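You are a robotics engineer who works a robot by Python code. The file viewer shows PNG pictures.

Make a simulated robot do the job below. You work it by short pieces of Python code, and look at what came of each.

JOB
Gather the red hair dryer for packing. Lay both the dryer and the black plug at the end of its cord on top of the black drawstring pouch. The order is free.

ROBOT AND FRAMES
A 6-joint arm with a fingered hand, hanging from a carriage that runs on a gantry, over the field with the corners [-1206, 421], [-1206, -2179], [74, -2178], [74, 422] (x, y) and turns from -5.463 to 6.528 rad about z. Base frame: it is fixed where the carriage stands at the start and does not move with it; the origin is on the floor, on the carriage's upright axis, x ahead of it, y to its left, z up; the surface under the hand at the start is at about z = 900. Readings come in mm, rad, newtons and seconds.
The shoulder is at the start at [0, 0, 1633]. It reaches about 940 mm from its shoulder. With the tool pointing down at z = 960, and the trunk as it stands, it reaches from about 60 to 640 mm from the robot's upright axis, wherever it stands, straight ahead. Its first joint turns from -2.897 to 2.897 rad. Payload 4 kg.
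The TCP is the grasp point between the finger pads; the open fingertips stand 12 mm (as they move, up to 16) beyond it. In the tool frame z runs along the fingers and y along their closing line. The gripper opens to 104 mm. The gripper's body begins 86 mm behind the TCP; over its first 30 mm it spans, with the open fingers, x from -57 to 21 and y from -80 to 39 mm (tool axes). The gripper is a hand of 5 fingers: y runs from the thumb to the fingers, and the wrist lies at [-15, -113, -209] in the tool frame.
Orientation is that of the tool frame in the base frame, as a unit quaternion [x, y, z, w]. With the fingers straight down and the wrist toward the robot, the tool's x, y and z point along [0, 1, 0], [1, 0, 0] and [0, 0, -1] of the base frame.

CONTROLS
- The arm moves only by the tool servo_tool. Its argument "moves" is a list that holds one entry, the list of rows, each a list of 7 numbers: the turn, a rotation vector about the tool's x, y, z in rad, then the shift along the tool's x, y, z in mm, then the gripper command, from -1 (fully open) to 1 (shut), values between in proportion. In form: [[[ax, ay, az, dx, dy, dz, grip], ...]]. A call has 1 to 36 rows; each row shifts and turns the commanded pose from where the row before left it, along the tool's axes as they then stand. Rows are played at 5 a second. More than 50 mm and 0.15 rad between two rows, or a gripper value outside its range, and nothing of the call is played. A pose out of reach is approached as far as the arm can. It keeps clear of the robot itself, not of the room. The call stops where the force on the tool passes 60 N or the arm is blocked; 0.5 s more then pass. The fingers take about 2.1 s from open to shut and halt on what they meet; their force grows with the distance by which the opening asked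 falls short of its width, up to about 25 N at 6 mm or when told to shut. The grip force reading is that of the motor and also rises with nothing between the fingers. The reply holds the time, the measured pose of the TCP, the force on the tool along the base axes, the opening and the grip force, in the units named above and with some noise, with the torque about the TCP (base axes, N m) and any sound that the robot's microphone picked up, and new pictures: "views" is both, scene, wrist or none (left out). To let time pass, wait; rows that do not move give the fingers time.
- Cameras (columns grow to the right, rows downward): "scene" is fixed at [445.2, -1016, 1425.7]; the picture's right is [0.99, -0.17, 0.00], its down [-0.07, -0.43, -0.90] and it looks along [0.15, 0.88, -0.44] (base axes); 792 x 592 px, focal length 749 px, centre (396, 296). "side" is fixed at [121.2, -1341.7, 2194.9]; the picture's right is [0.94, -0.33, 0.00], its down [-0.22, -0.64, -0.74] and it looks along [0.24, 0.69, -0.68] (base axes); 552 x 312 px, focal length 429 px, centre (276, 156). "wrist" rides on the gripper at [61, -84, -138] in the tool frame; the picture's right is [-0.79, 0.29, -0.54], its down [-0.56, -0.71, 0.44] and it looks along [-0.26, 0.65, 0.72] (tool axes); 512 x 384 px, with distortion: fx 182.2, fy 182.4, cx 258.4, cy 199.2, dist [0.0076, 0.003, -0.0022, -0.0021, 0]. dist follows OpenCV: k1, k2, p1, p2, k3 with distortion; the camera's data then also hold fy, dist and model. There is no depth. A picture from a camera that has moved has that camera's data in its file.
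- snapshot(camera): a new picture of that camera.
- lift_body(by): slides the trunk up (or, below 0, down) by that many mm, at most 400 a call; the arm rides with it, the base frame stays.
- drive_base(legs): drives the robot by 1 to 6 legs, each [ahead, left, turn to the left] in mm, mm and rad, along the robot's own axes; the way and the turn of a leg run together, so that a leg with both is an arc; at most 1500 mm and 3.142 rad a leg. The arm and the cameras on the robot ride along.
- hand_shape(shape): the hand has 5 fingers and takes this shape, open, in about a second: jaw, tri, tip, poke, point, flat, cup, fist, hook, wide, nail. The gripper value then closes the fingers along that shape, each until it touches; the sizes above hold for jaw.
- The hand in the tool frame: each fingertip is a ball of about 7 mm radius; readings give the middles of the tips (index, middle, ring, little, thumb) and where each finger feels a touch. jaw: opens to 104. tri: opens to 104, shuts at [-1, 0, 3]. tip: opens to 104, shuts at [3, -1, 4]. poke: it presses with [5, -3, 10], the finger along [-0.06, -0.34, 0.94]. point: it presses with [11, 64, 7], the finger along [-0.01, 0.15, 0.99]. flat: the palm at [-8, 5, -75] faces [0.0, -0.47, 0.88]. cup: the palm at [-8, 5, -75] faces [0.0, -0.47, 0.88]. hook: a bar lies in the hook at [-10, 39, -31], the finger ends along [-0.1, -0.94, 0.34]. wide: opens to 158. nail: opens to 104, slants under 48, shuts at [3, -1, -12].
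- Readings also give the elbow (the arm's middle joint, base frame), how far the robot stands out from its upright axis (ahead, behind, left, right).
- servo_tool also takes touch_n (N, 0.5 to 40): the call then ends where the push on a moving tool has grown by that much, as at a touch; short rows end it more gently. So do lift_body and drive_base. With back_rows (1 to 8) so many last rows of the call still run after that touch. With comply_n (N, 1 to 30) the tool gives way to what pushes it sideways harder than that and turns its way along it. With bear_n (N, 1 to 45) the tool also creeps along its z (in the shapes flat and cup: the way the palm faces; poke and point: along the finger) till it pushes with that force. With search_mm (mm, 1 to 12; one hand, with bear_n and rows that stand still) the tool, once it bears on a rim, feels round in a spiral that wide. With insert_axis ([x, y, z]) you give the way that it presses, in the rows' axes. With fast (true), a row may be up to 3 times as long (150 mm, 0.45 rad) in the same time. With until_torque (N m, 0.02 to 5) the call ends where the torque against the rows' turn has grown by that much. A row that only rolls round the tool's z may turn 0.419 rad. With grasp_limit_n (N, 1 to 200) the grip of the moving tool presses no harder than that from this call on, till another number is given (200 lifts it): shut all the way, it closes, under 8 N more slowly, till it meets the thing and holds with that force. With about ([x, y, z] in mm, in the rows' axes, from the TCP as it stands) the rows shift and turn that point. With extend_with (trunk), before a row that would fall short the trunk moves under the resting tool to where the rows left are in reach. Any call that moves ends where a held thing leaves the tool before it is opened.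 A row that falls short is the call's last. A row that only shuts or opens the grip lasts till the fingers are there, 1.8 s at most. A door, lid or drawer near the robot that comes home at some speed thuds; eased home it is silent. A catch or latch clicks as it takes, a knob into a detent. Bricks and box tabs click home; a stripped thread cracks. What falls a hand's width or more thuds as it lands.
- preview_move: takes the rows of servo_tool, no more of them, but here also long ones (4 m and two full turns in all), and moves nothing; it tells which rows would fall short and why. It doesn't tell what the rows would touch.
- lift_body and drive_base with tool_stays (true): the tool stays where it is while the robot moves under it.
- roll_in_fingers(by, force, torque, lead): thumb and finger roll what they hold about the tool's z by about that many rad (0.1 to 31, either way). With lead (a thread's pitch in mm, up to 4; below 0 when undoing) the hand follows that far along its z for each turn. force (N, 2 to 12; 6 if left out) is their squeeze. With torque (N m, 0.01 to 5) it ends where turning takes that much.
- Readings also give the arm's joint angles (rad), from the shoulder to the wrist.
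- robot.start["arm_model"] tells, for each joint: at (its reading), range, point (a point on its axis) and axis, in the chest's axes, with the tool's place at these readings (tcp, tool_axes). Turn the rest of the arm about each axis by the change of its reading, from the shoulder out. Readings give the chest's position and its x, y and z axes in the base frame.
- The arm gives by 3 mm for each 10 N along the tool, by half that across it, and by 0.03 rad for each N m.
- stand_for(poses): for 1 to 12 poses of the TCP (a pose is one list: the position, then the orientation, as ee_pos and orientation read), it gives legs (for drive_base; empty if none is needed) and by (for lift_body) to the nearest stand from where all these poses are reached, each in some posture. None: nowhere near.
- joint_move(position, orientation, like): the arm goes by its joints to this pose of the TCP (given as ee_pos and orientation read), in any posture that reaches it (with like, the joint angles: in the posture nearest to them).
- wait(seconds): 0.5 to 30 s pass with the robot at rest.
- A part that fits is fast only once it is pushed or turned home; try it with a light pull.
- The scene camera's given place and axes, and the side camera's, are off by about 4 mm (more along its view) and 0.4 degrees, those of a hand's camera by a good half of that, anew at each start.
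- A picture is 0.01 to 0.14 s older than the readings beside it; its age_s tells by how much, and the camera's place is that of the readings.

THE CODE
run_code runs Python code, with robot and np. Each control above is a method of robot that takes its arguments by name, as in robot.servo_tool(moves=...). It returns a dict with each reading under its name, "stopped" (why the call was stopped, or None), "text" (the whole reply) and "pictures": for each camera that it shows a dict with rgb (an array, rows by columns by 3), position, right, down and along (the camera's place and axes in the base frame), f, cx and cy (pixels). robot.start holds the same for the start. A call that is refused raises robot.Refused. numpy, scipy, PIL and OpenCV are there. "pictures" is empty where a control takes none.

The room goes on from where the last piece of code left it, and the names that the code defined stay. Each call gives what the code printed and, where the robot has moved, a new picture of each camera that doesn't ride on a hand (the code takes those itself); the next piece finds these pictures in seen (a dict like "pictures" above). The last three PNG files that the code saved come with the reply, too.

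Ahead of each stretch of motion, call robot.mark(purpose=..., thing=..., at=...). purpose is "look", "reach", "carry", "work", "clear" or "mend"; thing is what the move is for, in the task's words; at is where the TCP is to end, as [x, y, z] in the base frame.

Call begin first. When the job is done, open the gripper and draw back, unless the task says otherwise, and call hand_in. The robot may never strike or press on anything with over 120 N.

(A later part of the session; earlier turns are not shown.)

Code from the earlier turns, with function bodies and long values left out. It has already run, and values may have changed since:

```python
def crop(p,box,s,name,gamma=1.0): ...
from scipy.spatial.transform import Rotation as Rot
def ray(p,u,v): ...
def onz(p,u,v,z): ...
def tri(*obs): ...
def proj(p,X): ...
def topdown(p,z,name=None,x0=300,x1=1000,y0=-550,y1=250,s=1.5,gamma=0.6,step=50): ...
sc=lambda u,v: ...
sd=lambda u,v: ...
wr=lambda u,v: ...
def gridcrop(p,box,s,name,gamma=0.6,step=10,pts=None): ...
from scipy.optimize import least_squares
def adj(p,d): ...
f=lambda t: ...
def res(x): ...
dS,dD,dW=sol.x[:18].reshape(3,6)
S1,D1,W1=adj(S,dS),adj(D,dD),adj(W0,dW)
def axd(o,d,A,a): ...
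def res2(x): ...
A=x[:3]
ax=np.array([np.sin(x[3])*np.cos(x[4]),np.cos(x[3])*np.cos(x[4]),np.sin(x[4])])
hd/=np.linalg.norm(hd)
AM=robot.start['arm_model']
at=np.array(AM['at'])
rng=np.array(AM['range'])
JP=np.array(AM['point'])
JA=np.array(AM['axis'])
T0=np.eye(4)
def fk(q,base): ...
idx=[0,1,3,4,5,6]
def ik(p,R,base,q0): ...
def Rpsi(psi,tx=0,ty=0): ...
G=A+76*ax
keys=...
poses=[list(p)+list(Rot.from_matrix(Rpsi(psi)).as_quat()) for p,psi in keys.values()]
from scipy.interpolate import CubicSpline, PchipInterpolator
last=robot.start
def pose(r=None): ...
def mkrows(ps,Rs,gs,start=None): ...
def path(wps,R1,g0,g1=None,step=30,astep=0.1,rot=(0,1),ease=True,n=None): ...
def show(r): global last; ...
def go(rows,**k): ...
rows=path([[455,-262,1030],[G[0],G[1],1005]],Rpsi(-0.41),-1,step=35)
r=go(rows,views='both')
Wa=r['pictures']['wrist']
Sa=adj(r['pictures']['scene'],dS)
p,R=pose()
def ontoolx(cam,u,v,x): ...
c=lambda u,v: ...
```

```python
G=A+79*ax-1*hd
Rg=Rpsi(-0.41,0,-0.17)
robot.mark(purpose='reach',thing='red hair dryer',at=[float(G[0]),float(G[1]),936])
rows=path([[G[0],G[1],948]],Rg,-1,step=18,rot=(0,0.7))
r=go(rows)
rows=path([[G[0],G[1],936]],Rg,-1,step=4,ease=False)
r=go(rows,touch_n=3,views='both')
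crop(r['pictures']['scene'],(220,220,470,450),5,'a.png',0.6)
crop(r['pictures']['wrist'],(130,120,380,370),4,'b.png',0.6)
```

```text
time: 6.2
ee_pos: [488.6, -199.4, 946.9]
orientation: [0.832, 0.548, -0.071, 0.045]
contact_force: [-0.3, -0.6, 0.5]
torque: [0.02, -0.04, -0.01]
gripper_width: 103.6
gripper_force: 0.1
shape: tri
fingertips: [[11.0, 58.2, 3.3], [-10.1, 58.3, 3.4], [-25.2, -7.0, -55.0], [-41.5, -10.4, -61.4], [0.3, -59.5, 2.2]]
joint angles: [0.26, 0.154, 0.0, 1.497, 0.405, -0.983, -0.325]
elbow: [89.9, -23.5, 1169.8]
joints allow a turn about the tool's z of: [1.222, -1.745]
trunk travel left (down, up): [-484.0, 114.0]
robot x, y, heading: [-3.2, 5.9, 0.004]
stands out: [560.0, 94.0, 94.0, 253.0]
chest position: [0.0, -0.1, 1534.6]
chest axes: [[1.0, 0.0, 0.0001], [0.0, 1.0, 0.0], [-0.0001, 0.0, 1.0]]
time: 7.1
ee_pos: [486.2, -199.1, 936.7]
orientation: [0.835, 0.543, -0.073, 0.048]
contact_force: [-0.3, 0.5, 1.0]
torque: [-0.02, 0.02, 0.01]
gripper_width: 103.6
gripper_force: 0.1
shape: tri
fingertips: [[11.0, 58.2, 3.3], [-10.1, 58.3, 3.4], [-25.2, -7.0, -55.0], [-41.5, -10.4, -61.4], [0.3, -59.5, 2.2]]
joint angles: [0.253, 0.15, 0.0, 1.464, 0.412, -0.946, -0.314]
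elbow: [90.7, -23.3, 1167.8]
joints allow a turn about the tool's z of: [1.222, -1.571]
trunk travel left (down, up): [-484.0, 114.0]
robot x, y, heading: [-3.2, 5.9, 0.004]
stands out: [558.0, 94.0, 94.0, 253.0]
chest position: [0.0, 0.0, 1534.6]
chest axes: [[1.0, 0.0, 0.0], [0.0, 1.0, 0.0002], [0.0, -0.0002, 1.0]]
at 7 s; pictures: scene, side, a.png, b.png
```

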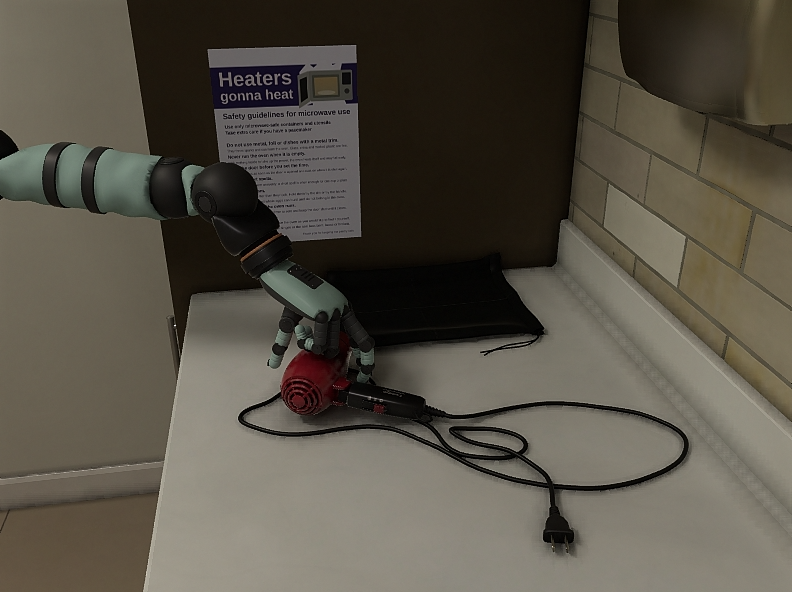

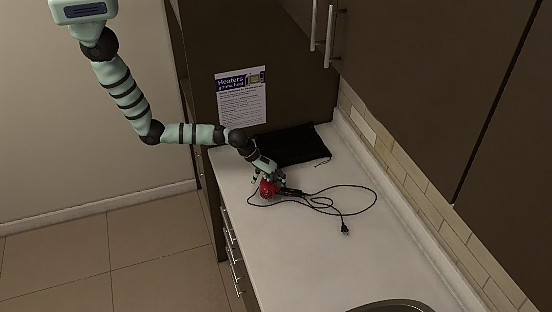

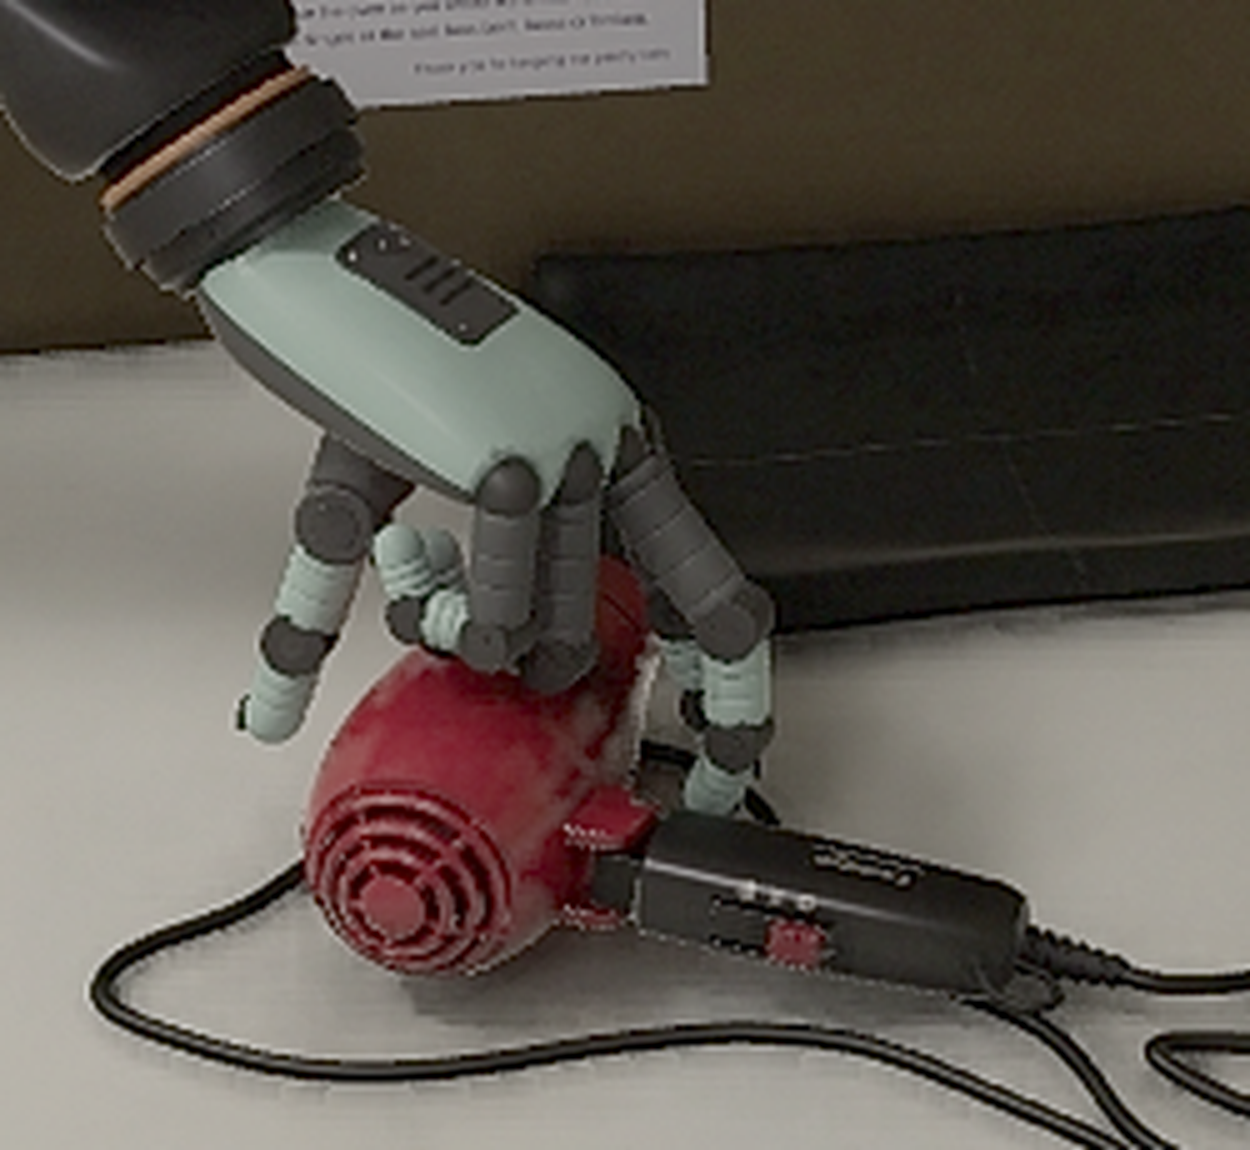

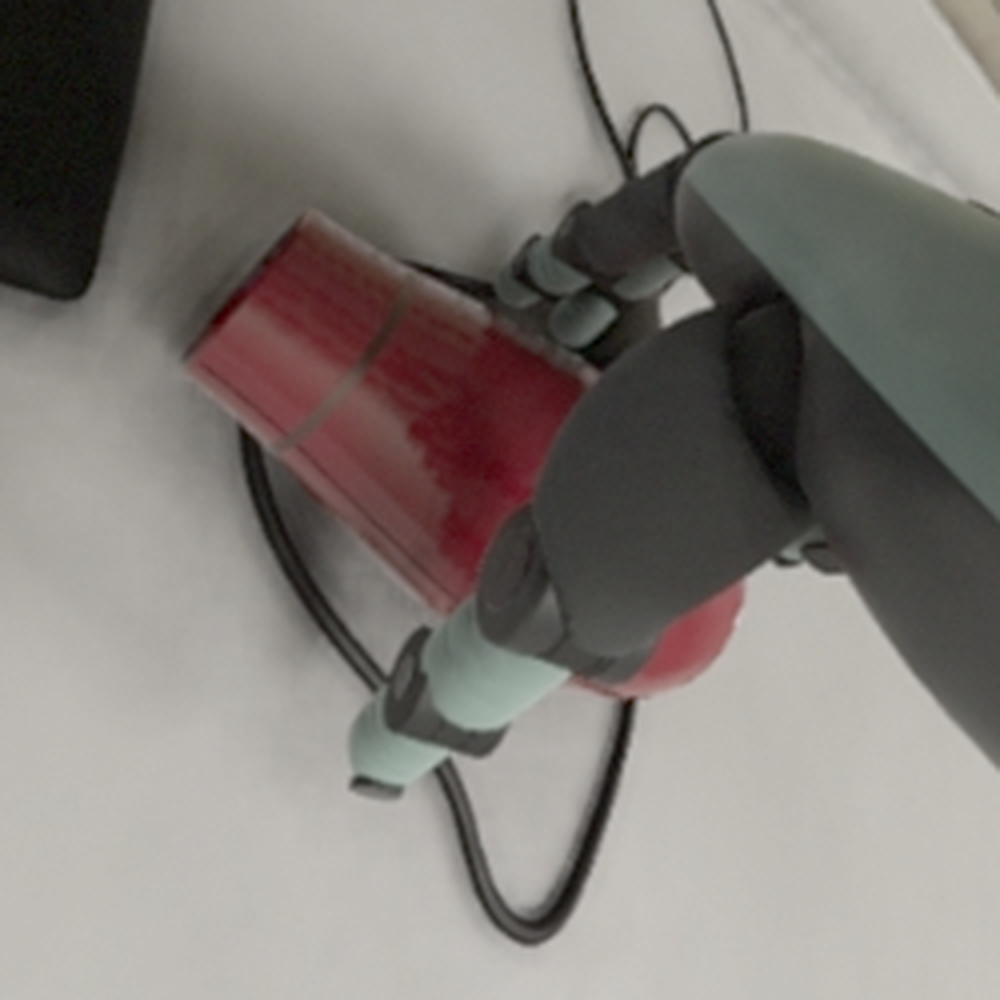

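```python
r=go([[0,0,0,0,0,0,1]],views='both')
crop(r['pictures']['scene'],(220,220,470,450),5,'a.png',0.6)
crop(r['pictures']['wrist'],(130,120,380,370),4,'b.png',0.6)
```

```text
time: 9.2
ee_pos: [486.2, -199.1, 936.7]
orientation: [0.835, 0.543, -0.073, 0.048]
contact_force: [1.1, 0.8, 0.2]
mean force: [0.13, 0.01, 0.01]
torque: [0.01, -0.04, 0.01]
gripper_width: 61.2
gripper_force: 24.9
shape: tri
fingertips: [[8.1, 37.1, 4.8], [-10.2, 39.5, 3.9], [-25.9, -7.0, -57.7], [-42.5, -9.8, -63.2], [0.2, -36.9, 2.9]]
touch: [[8.0, 33.0, 4.1], [-9.8, 35.8, 4.4], -, -, [-0.9, -31.6, 3.7]]
joint angles: [0.253, 0.15, 0.0, 1.464, 0.414, -0.946, -0.314]
elbow: [90.7, -23.3, 1167.8]
joints allow a turn about the tool's z of: [1.222, -1.571]
trunk travel left (down, up): [-484.0, 114.0]
robot x, y, heading: [-3.2, 5.9, 0.004]
stands out: [553.0, 94.0, 94.0, 251.0]
chest position: [0.0, 0.0, 1534.6]
chest axes: [[1.0, 0.0, 0.0], [0.0, 1.0, 0.0001], [0.0, -0.0001, 1.0]]
at 9 s; pictures: scene, side, a.png, b.png
```

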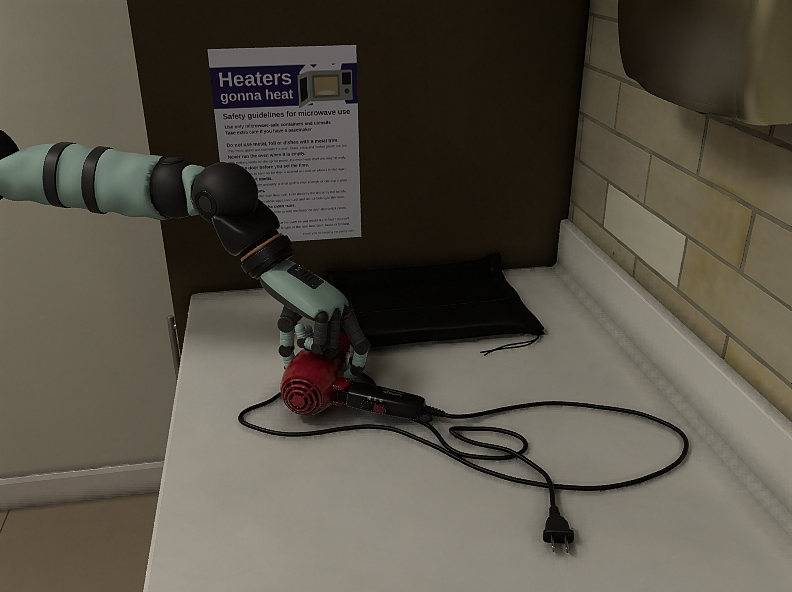

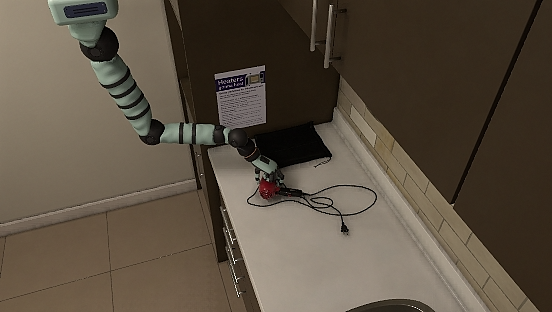

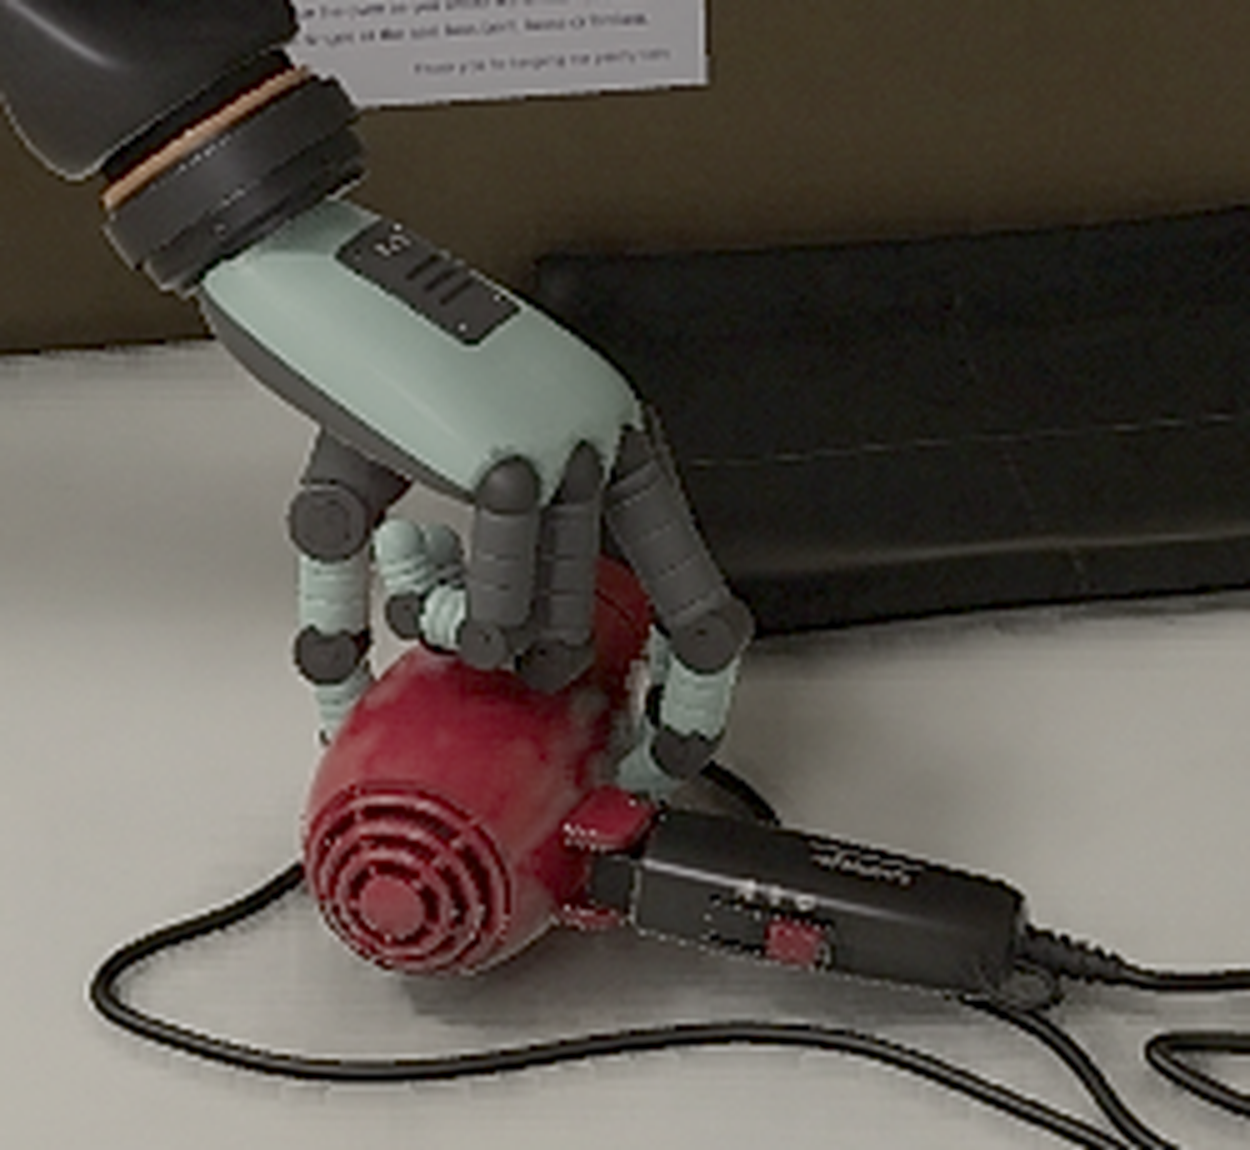

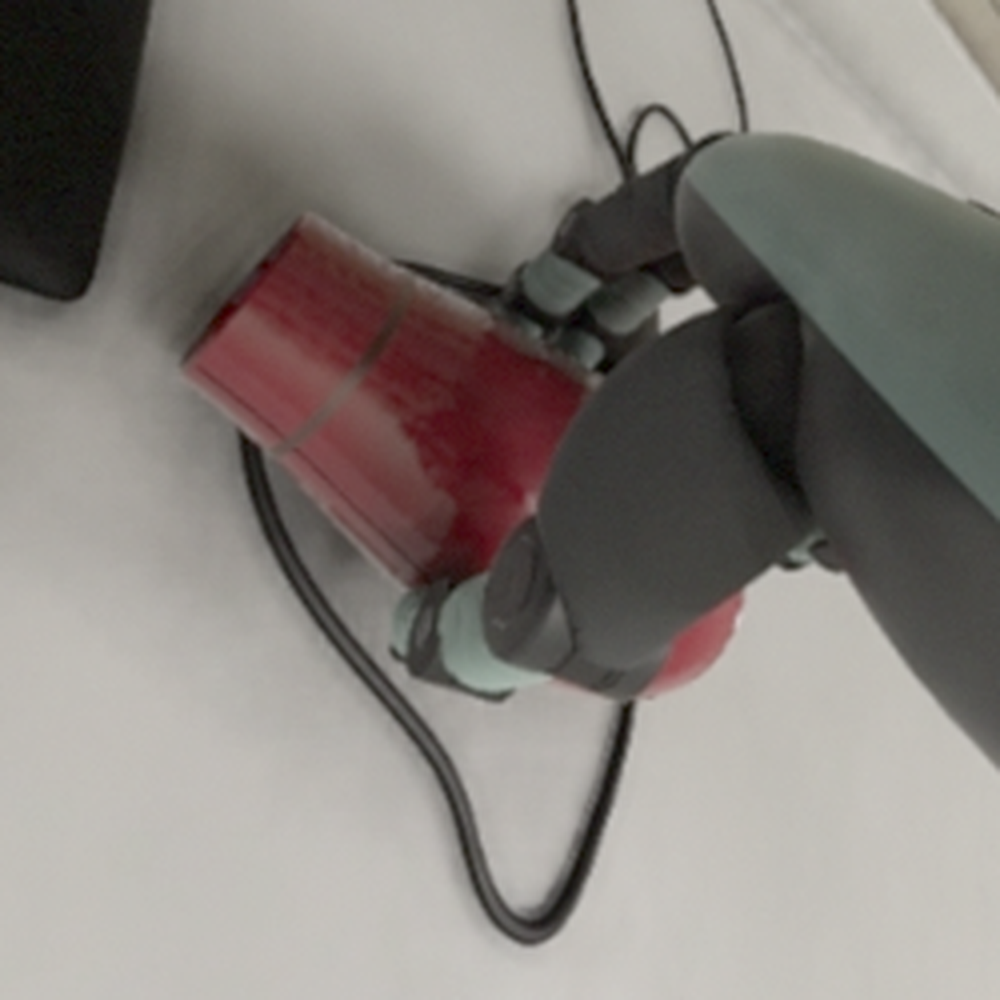

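```python
base=[0,0,1534.6,0]
for Tp,psi in (([640,-12,948],0.0),([640,-12,948],0.2),([635,-10,948],0.3),([640,-12,995],0.2)):
    Rp=Rpsi(psi,0,-0.17);q,e=ik(np.array(Tp),Rp,base,last['joint angles']);T,ps=fk(q,base)
    print(psi,round(e,1),q,ps[3:].round(0).tolist(),'cam',(Tp+Rp@[61,-84,-138]).round(0))
    R0=Rpsi(psi);print('   back,nozzle,handle end,relief',[(Tp+R0@[t-79,h,0])[:2].round(0).tolist() for t,h in((0,0),(148,0),(45,135),(45,165))])
robot.mark(purpose='carry',thing='red hair dryer',at=[640,-10,948])
p,R=pose()
rows=path([p+[0,0,25],p+[8,10,62]],R,1,step=14)
r=go(rows,views='both')
crop(r['pictures']['scene'],(220,180,520,460),4,'a.png',0.6)
crop(r['pictures']['wrist'],(130,120,380,370),4,'b.png',0.6)
```

```text
0.0 0.0 [-0.05  0.49  0.    1.01  0.25 -0.83 -0.25] [[208.0, 11.0, 1220.0], [450.0, 24.0, 1163.0], [527.0, 9.0, 1157.0], [569.0, -1.0, 1102.0]] cam [ 556.   71. 1074.]
   back,nozzle,handle end,relief [[640.0, -91.0], [640.0, 57.0], [775.0, -46.0], [805.0, -46.0]]
0.2 0.0 [ 0.03  0.47  0.    1.03 -0.01 -0.84 -0.28] [[204.0, -6.0, 1217.0], [447.0, -13.0, 1162.0], [525.0, -14.0, 1157.0], [568.0, -15.0, 1102.0]] cam [ 541.   53. 1074.]
   back,nozzle,handle end,relief [[656.0, -89.0], [626.0, 56.0], [779.0, -19.0], [808.0, -13.0]]
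0.3 0.0 [ 0.07  0.46  0.    1.05 -0.13 -0.84 -0.29] [[200.0, -13.0, 1214.0], [443.0, -29.0, 1162.0], [521.0, -24.0, 1157.0], [564.0, -20.0, 1102.0]] cam [ 530.   45. 1074.]
   back,nozzle,handle end,relief [[658.0, -85.0], [615.0, 56.0], [774.0, -3.0], [803.0, 6.0]]
0.2 0.0 [ 0.03  0.45  0.    1.2  -0.01 -0.99 -0.28] [[199.0, -6.0, 1213.0], [447.0, -13.0, 1197.0], [525.0, -14.0, 1204.0], [568.0, -15.0, 1149.0]] cam [ 541.   53. 1121.]
   back,nozzle,handle end,relief [[656.0, -89.0], [626.0, 56.0], [779.0, -19.0], [808.0, -13.0]]
time: 10.9
ee_pos: [495.1, -190.0, 999.0]
orientation: [0.835, 0.544, -0.073, 0.046]
contact_force: [-0.3, -0.1, -2.7]
torque: [0.09, 0.04, -0.03]
gripper_width: 54.6
gripper_force: 25.0
shape: tri
fingertips: [[9.2, 36.0, 3.9], [-9.6, 39.1, 3.6], [-27.4, -3.8, -65.4], [-43.4, -6.5, -69.6], [0.2, -36.9, 2.9]]
touch: [[7.9, 31.7, 4.2], [-10.6, 35.1, 3.8], -, -, [-1.5, -31.6, 2.9]]
joint angles: [0.19, 0.192, 0.0, 1.613, 0.646, -1.107, -0.511]
elbow: [107.4, -21.1, 1172.4]
joints allow a turn about the tool's z of: [0.698, -0.175]
trunk travel left (down, up): [-484.0, 114.0]
robot x, y, heading: [-3.2, 5.9, 0.004]
stands out: [561.0, 94.0, 94.0, 242.0]
chest position: [-0.2, -0.1, 1534.6]
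chest axes: [[1.0, 0.0, -0.0002], [0.0, 1.0, 0.0001], [0.0002, -0.0001, 1.0]]
at 11 s; pictures: scene, side, a.png, b.png
```

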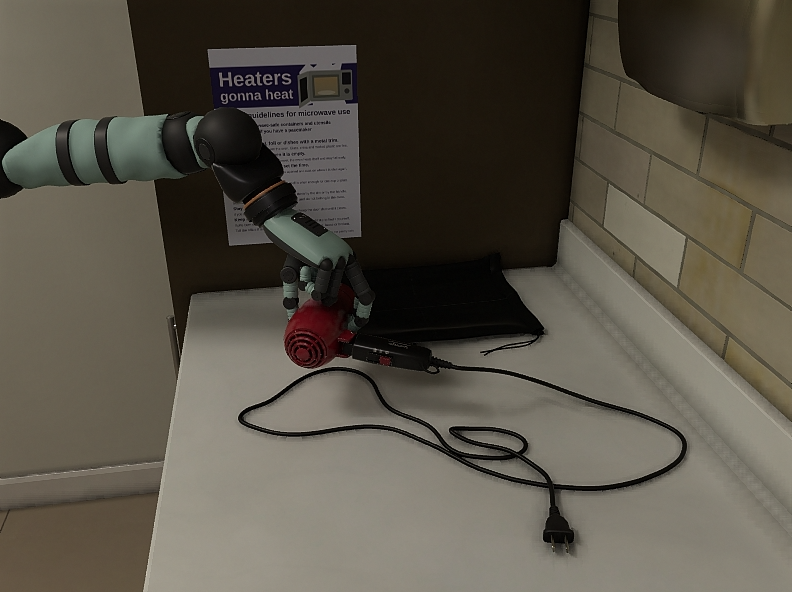

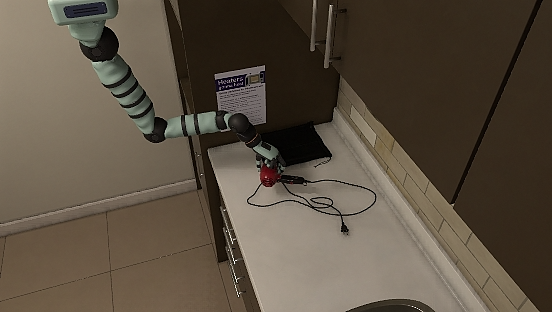

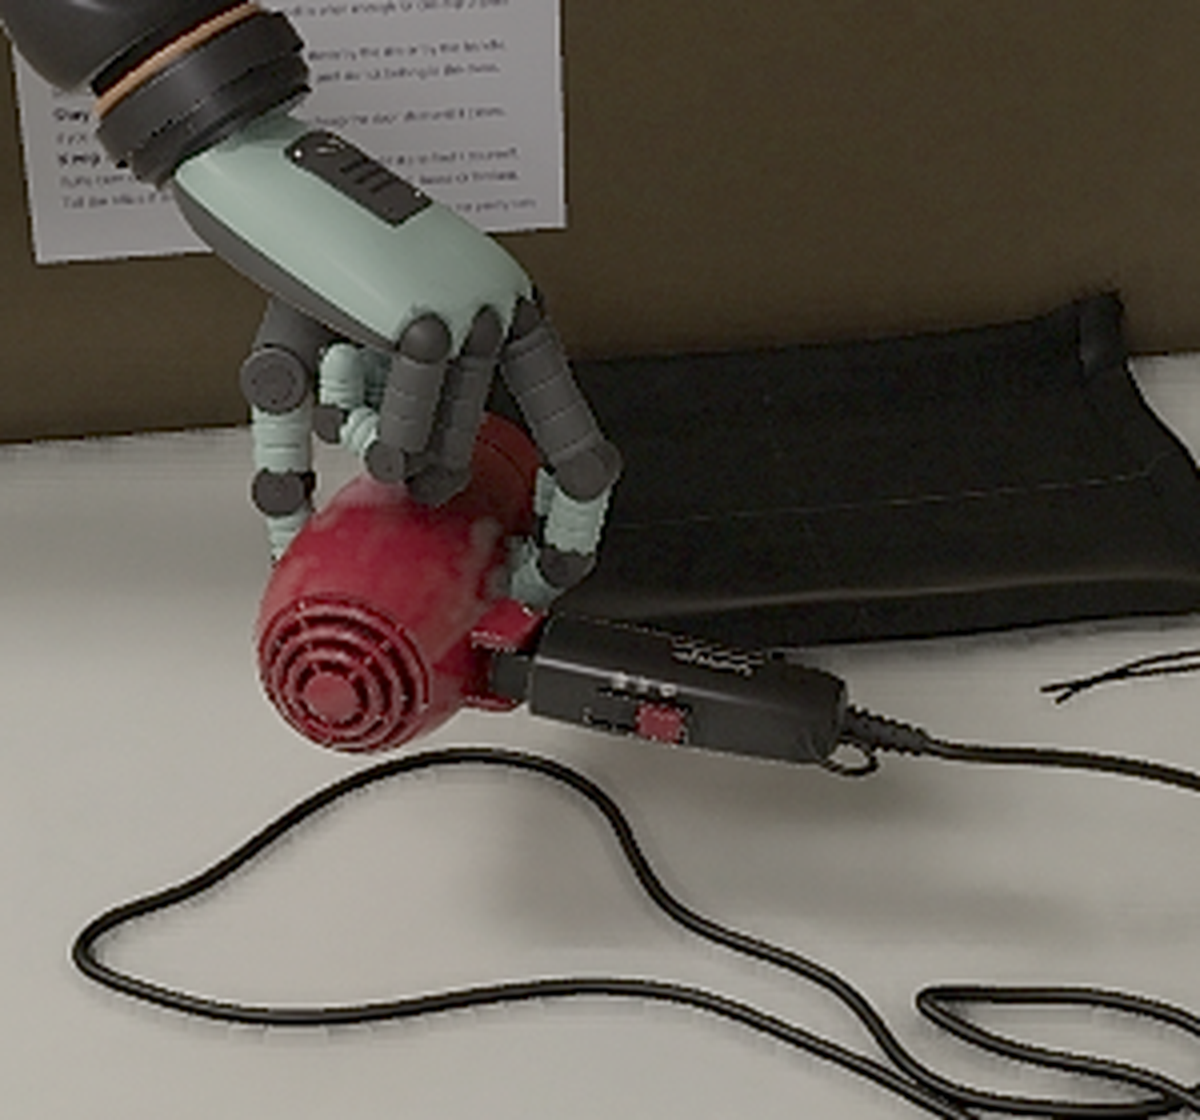

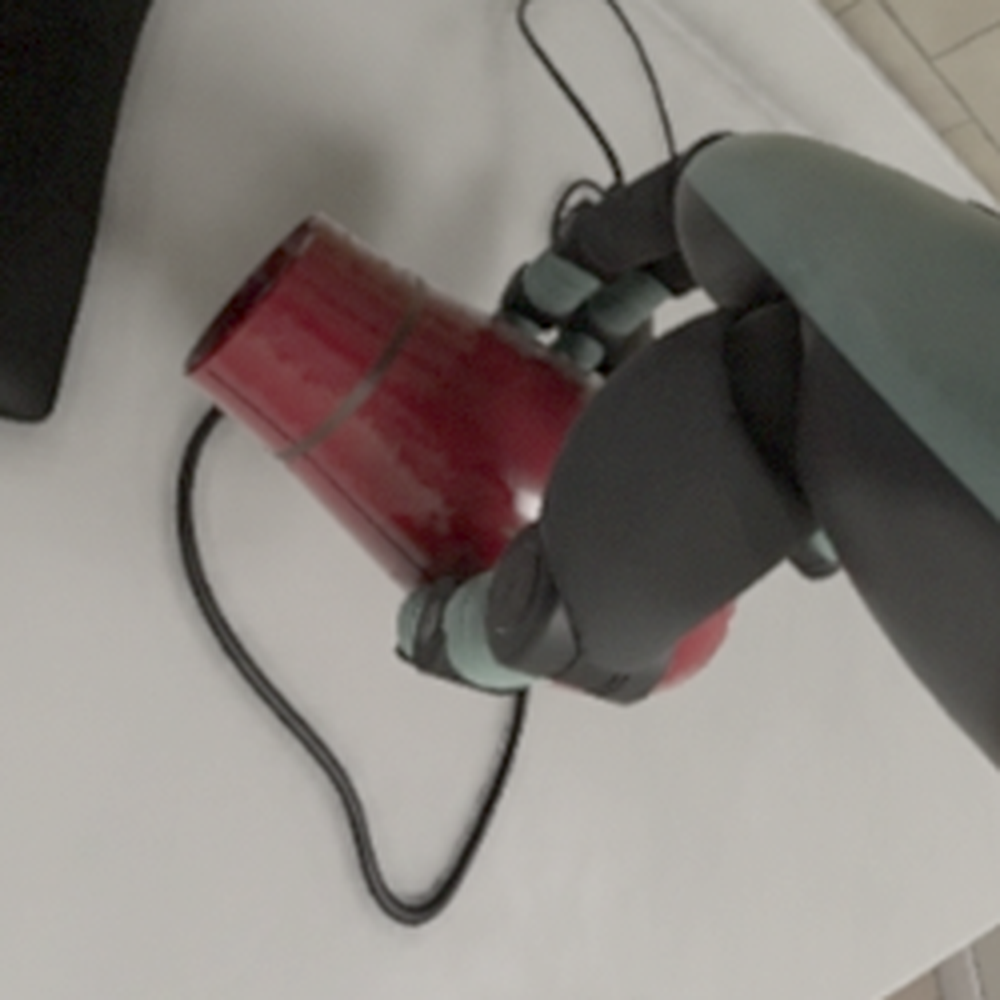

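```python
Rp=Rpsi(0.1,0,-0.17)
robot.mark(purpose='carry',thing='red hair dryer',at=[645,-6,944])
rows=path([[560,-105,1003],[628,-24,995],[645,-6,972]],Rp,1,step=22,rot=(0,0.9))
pv=robot.preview_move(moves=[rows]);print(pv['text'])
if 'every row is in reach' in pv['text']:
    r=go(rows,views='both')
    crop(r['pictures']['scene'],(300,160,700,460),3,'a.png',0.6)
    crop(r['pictures']['wrist'],(0,0,512,384),2,'b.png',0.5)
    crop(r['pictures']['side'],(210,100,410,260),5,'c.png',0.6)
```

```text
every row is in reach
fingertips at the last pose, as now bent (base frame): [[679.0, 6.0, 967.0], [684.0, -12.0, 970.0], [641.0, -22.0, 1042.0], [640.0, -37.0, 1048.0], [607.0, -10.0, 969.0]]
time: 14.3
ee_pos: [645.6, -6.1, 971.2]
orientation: [0.669, 0.739, -0.054, 0.064]
contact_force: [0.6, 0.2, -3.0]
torque: [-0.01, 0.07, -0.05]
gripper_width: 54.0
gripper_force: 24.9
shape: tri
fingertips: [[9.2, 36.0, 3.9], [-9.6, 39.1, 3.6], [-27.4, -3.8, -65.4], [-43.4, -6.5, -69.6], [1.3, -37.3, 3.3]]
touch: [[8.2, 31.8, 4.5], [-9.5, 35.1, 4.0], -, -, [0.2, -32.8, 2.9]]
joint angles: [-0.026, 0.475, 0.0, 1.094, 0.141, -0.897, -0.272]
elbow: [208.0, 5.2, 1216.6]
joints allow a turn about the tool's z of: [0.873, -0.873]
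trunk travel left (down, up): [-484.0, 114.0]
robot x, y, heading: [-3.2, 5.9, 0.004]
stands out: [715.0, 94.0, 94.0, 101.0]
chest position: [-0.2, -0.1, 1534.6]
chest axes: [[1.0, 0.0, -0.0002], [0.0, 1.0, -0.0001], [0.0002, 0.0001, 1.0]]
Traceback (most recent call last):
  File "code11", line 10, in <module>
    crop(r['pictures']['side'],(210,100,410,260),5,'c.png',0.6)
         ~~~~~~~~~~~~~^^^^^^^^
KeyError: 'side'
at 14 s; pictures: scene, side, a.png, b.png
```

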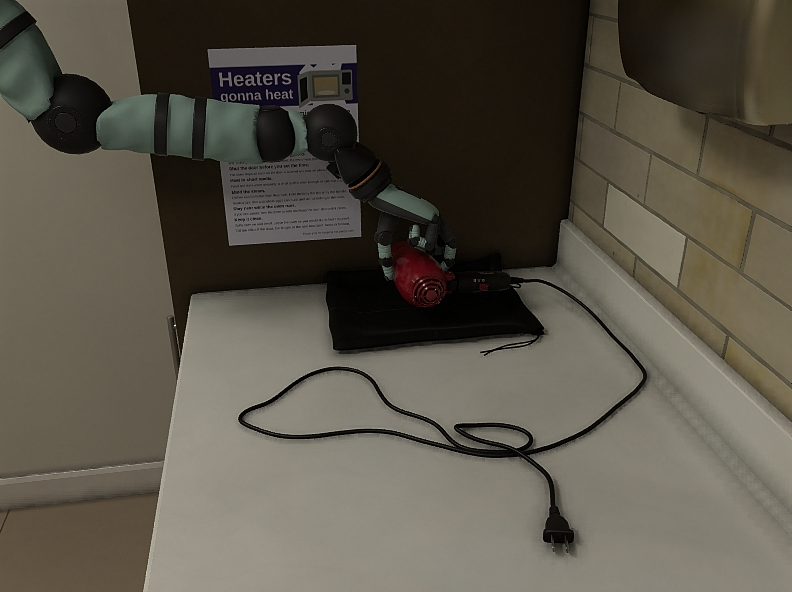

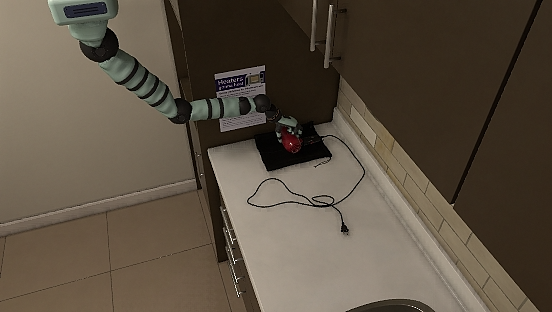

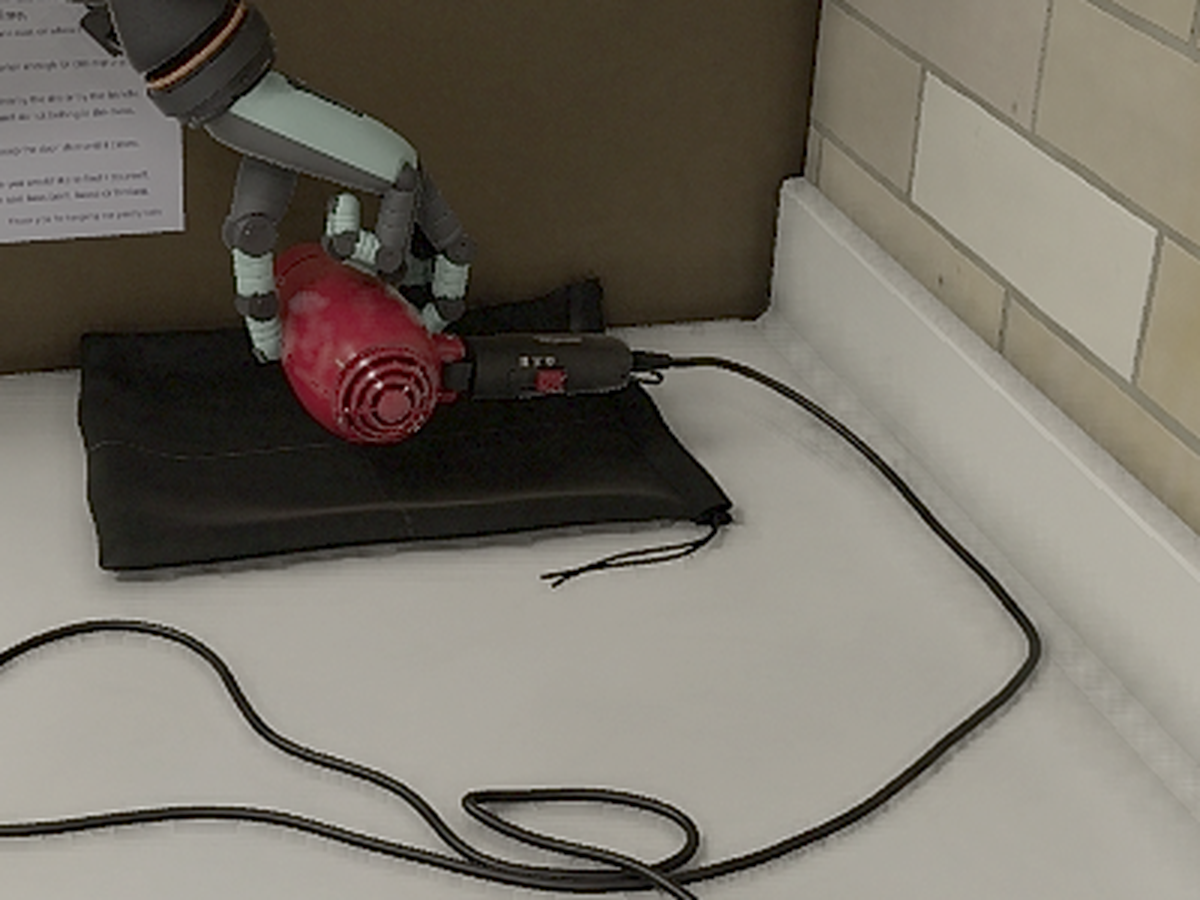

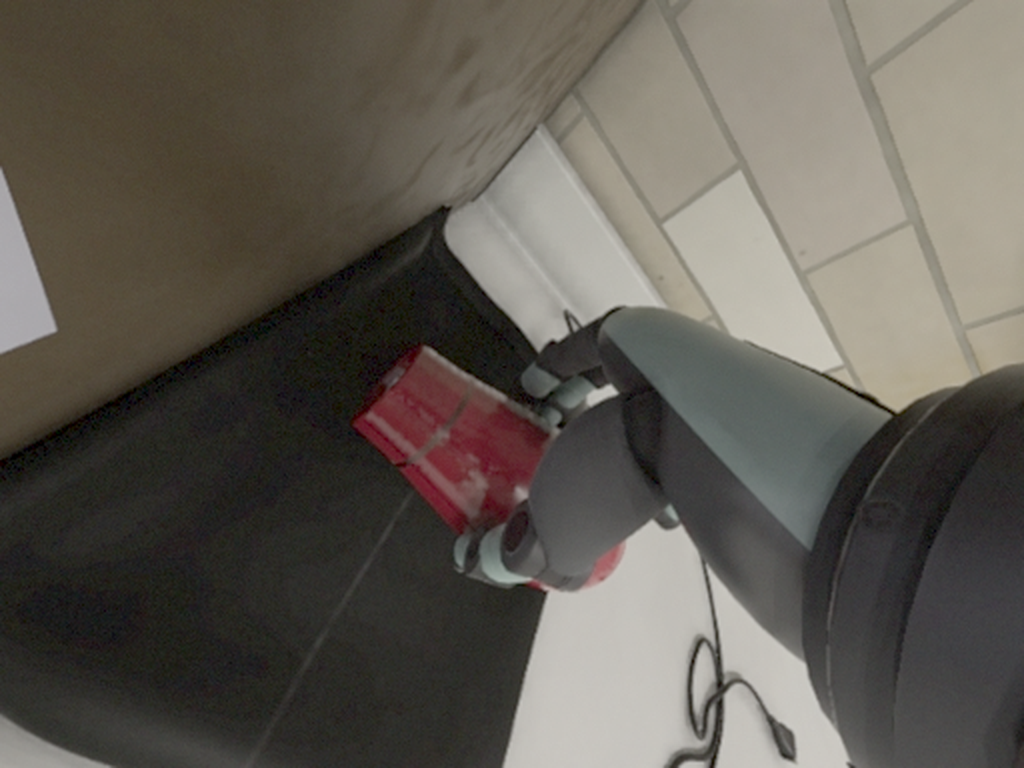

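```python
p,R=pose()
rows=path([p+[0,2,-37]],R,1,step=4,ease=False)
r=go(rows,touch_n=4,views='both')
crop(r['pictures']['scene'],(300,180,620,400),4,'a.png',0.55)
crop(r['pictures']['wrist'],(0,0,512,384),2,'b.png',0.5)
```

```text
time: 16.5
ee_pos: [643.9, -5.7, 947.6]
orientation: [0.668, 0.74, -0.053, 0.067]
contact_force: [-0.2, -0.4, 0.0]
torque: [0.02, -0.02, 0.0]
gripper_width: 18.7
gripper_force: 24.9
shape: tri
fingertips: [[6.6, 11.4, 0.9], [-11.0, 8.5, -0.4], [-26.3, -4.0, -65.3], [-43.4, -6.5, -69.6], [1.4, 4.5, -4.9]]
joint angles: [-0.024, 0.482, 0.0, 1.011, 0.127, -0.817, -0.258]
elbow: [208.5, 4.3, 1220.4]
joints allow a turn about the tool's z of: [0.698, -0.698]
trunk travel left (down, up): [-485.0, 113.0]
robot x, y, heading: [-3.2, 5.9, 0.004]
stands out: [699.0, 94.0, 94.0, 101.0]
chest position: [0.0, -0.1, 1534.6]
chest axes: [[1.0, 0.0, 0.0], [0.0, 1.0, 0.0], [0.0, 0.0, 1.0]]
stopped in row 9: the force on the tool changed by as much as was asked; the commanded pose now lies on the row's line, as far along as the tool got
at 17 s; pictures: scene, side, a.png, b.png
```

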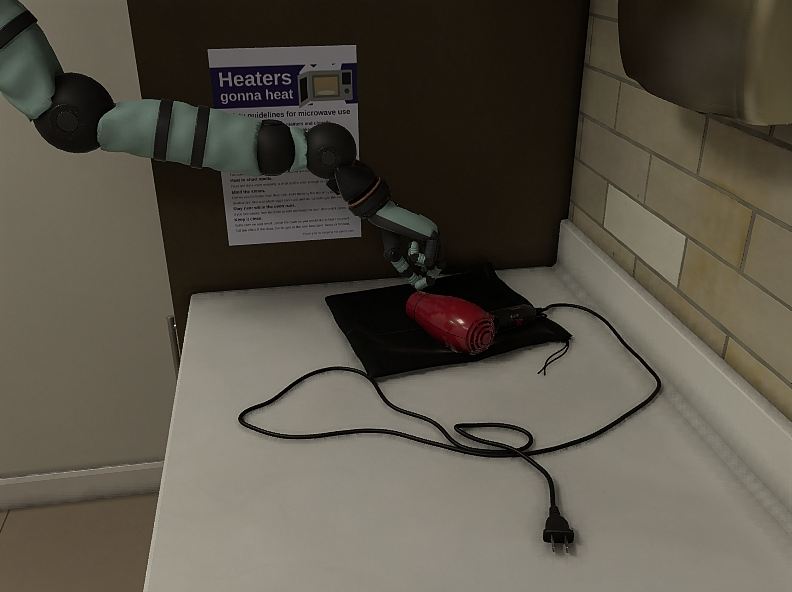

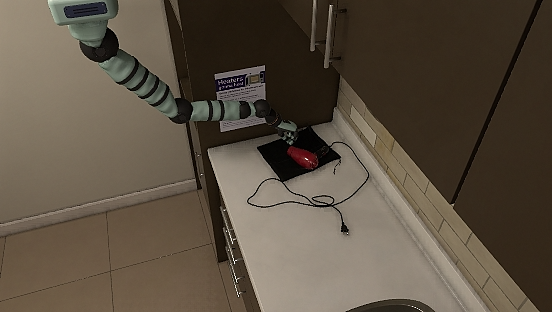

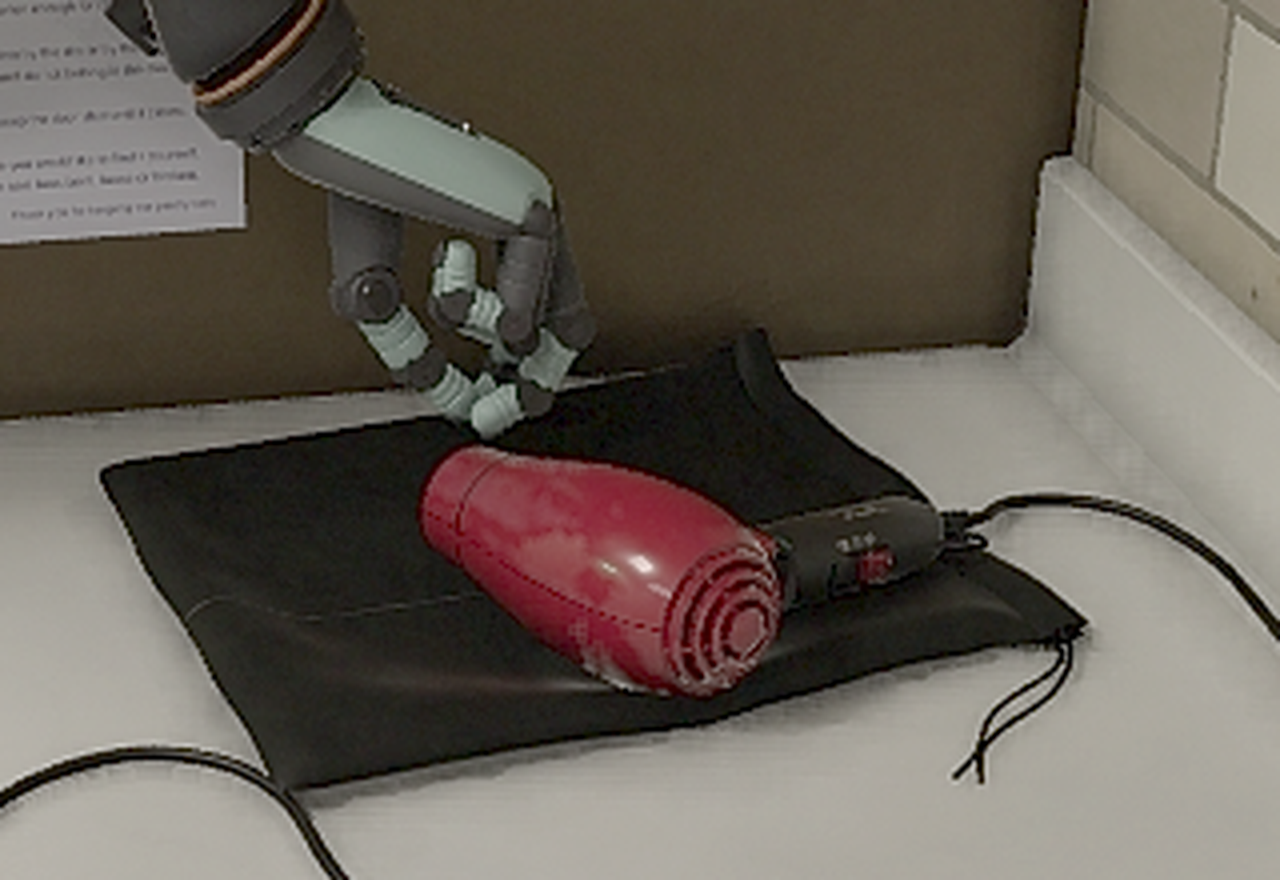

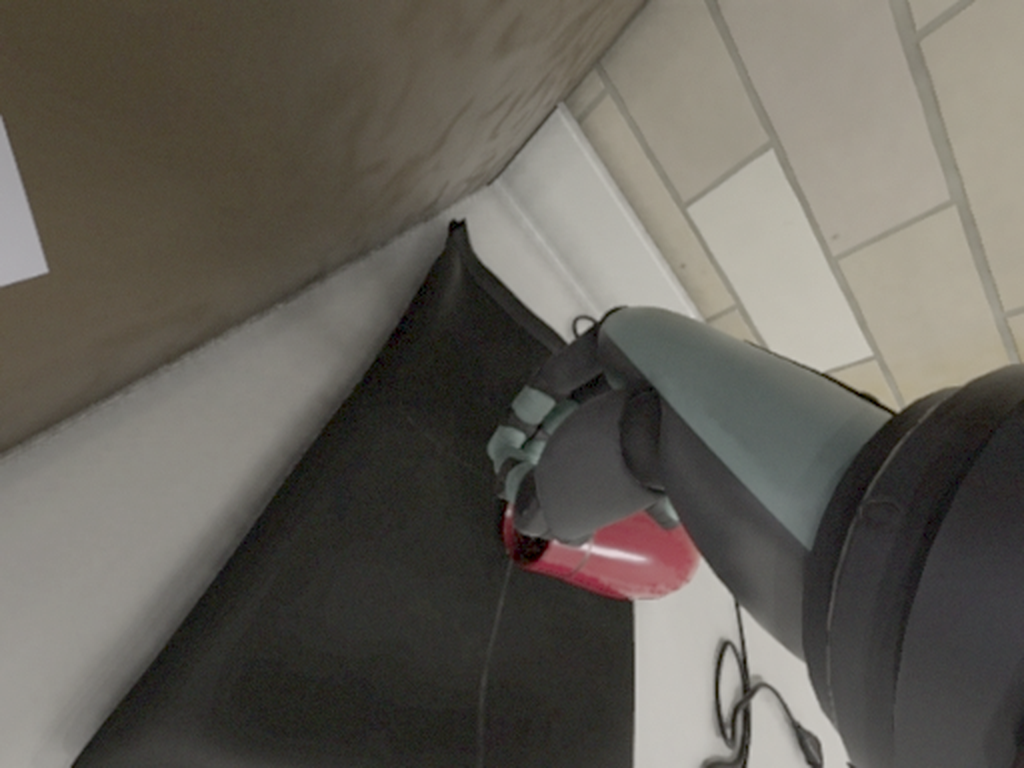

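```python
Sb=adj(seen['scene'],dS);Db=adj(seen['side'],dD);Wb=r['pictures']['wrist']
topdown(Sb,908,'a.png',450,950,-320,180,2.2,gamma=0.5)
topdown(S1,908,'b.png',450,950,-320,180,2.2,gamma=0.5)
topdown(Db,908,'c.png',450,950,-320,180,2.2,gamma=0.5)
c=lambda u,v:(300+u/4,180+v/4)
new={'FL':onz(Sb,*c(103,470),927),'FR':onz(Sb,*c(762,329),934.5),'NR':onz(Sb,*c(1085,625),909),'NL':onz(Sb,*c(291,790),906)}
old={'FL':onz(S1,*f(sc(322,125)),927),'FR':onz(S1,*f(sc(838,70)),934.5),'NR':onz(S1,*f(sc(970,298)),909),'NL':onz(S1,300+104/3,160+568/3,906)}
for k in new: print(k,old[k],new[k],new[k]-old[k])
print(tri((Sb,*c(762,329)),(Wb,464/2,221/2)))
Oo=np.array(list(old.values()))[:,:2];Nn=np.array(list(new.values()))[:,:2]
print('centre',Oo.mean(0),Nn.mean(0),Nn.mean(0)-Oo.mean(0))
a_=Oo-Oo.mean(0);b_=Nn-Nn.mean(0);print('turn',np.degrees(np.arctan2((a_[:,0]*b_[:,1]-a_[:,1]*b_[:,0]).sum(),(a_*b_).sum())))
```

```text
FL [523.83 108.93 927.  ] [512.96  13.97 927.  ] [-10.87 -94.96   0.  ]
FR [815.97 114.88 934.5 ] [790.66  81.15 934.5 ] [-25.3  -33.73   0.  ]
NR [ 815.06 -109.9   909.  ] [ 846.86 -136.45  909.  ] [ 31.8  -26.55   0.  ]
NL [ 513.69 -108.    906.  ] [ 555.24 -189.25  906.  ] [ 41.55 -81.25   0.  ]
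(array([795.9, 100.5, 923.8]), [2.1, 2.1])
centre [667.14   1.48] [676.43 -57.64] [  9.29 -59.12]
turn 12.603299387728946
at 17 s; pictures: a.png, b.png, c.png
```

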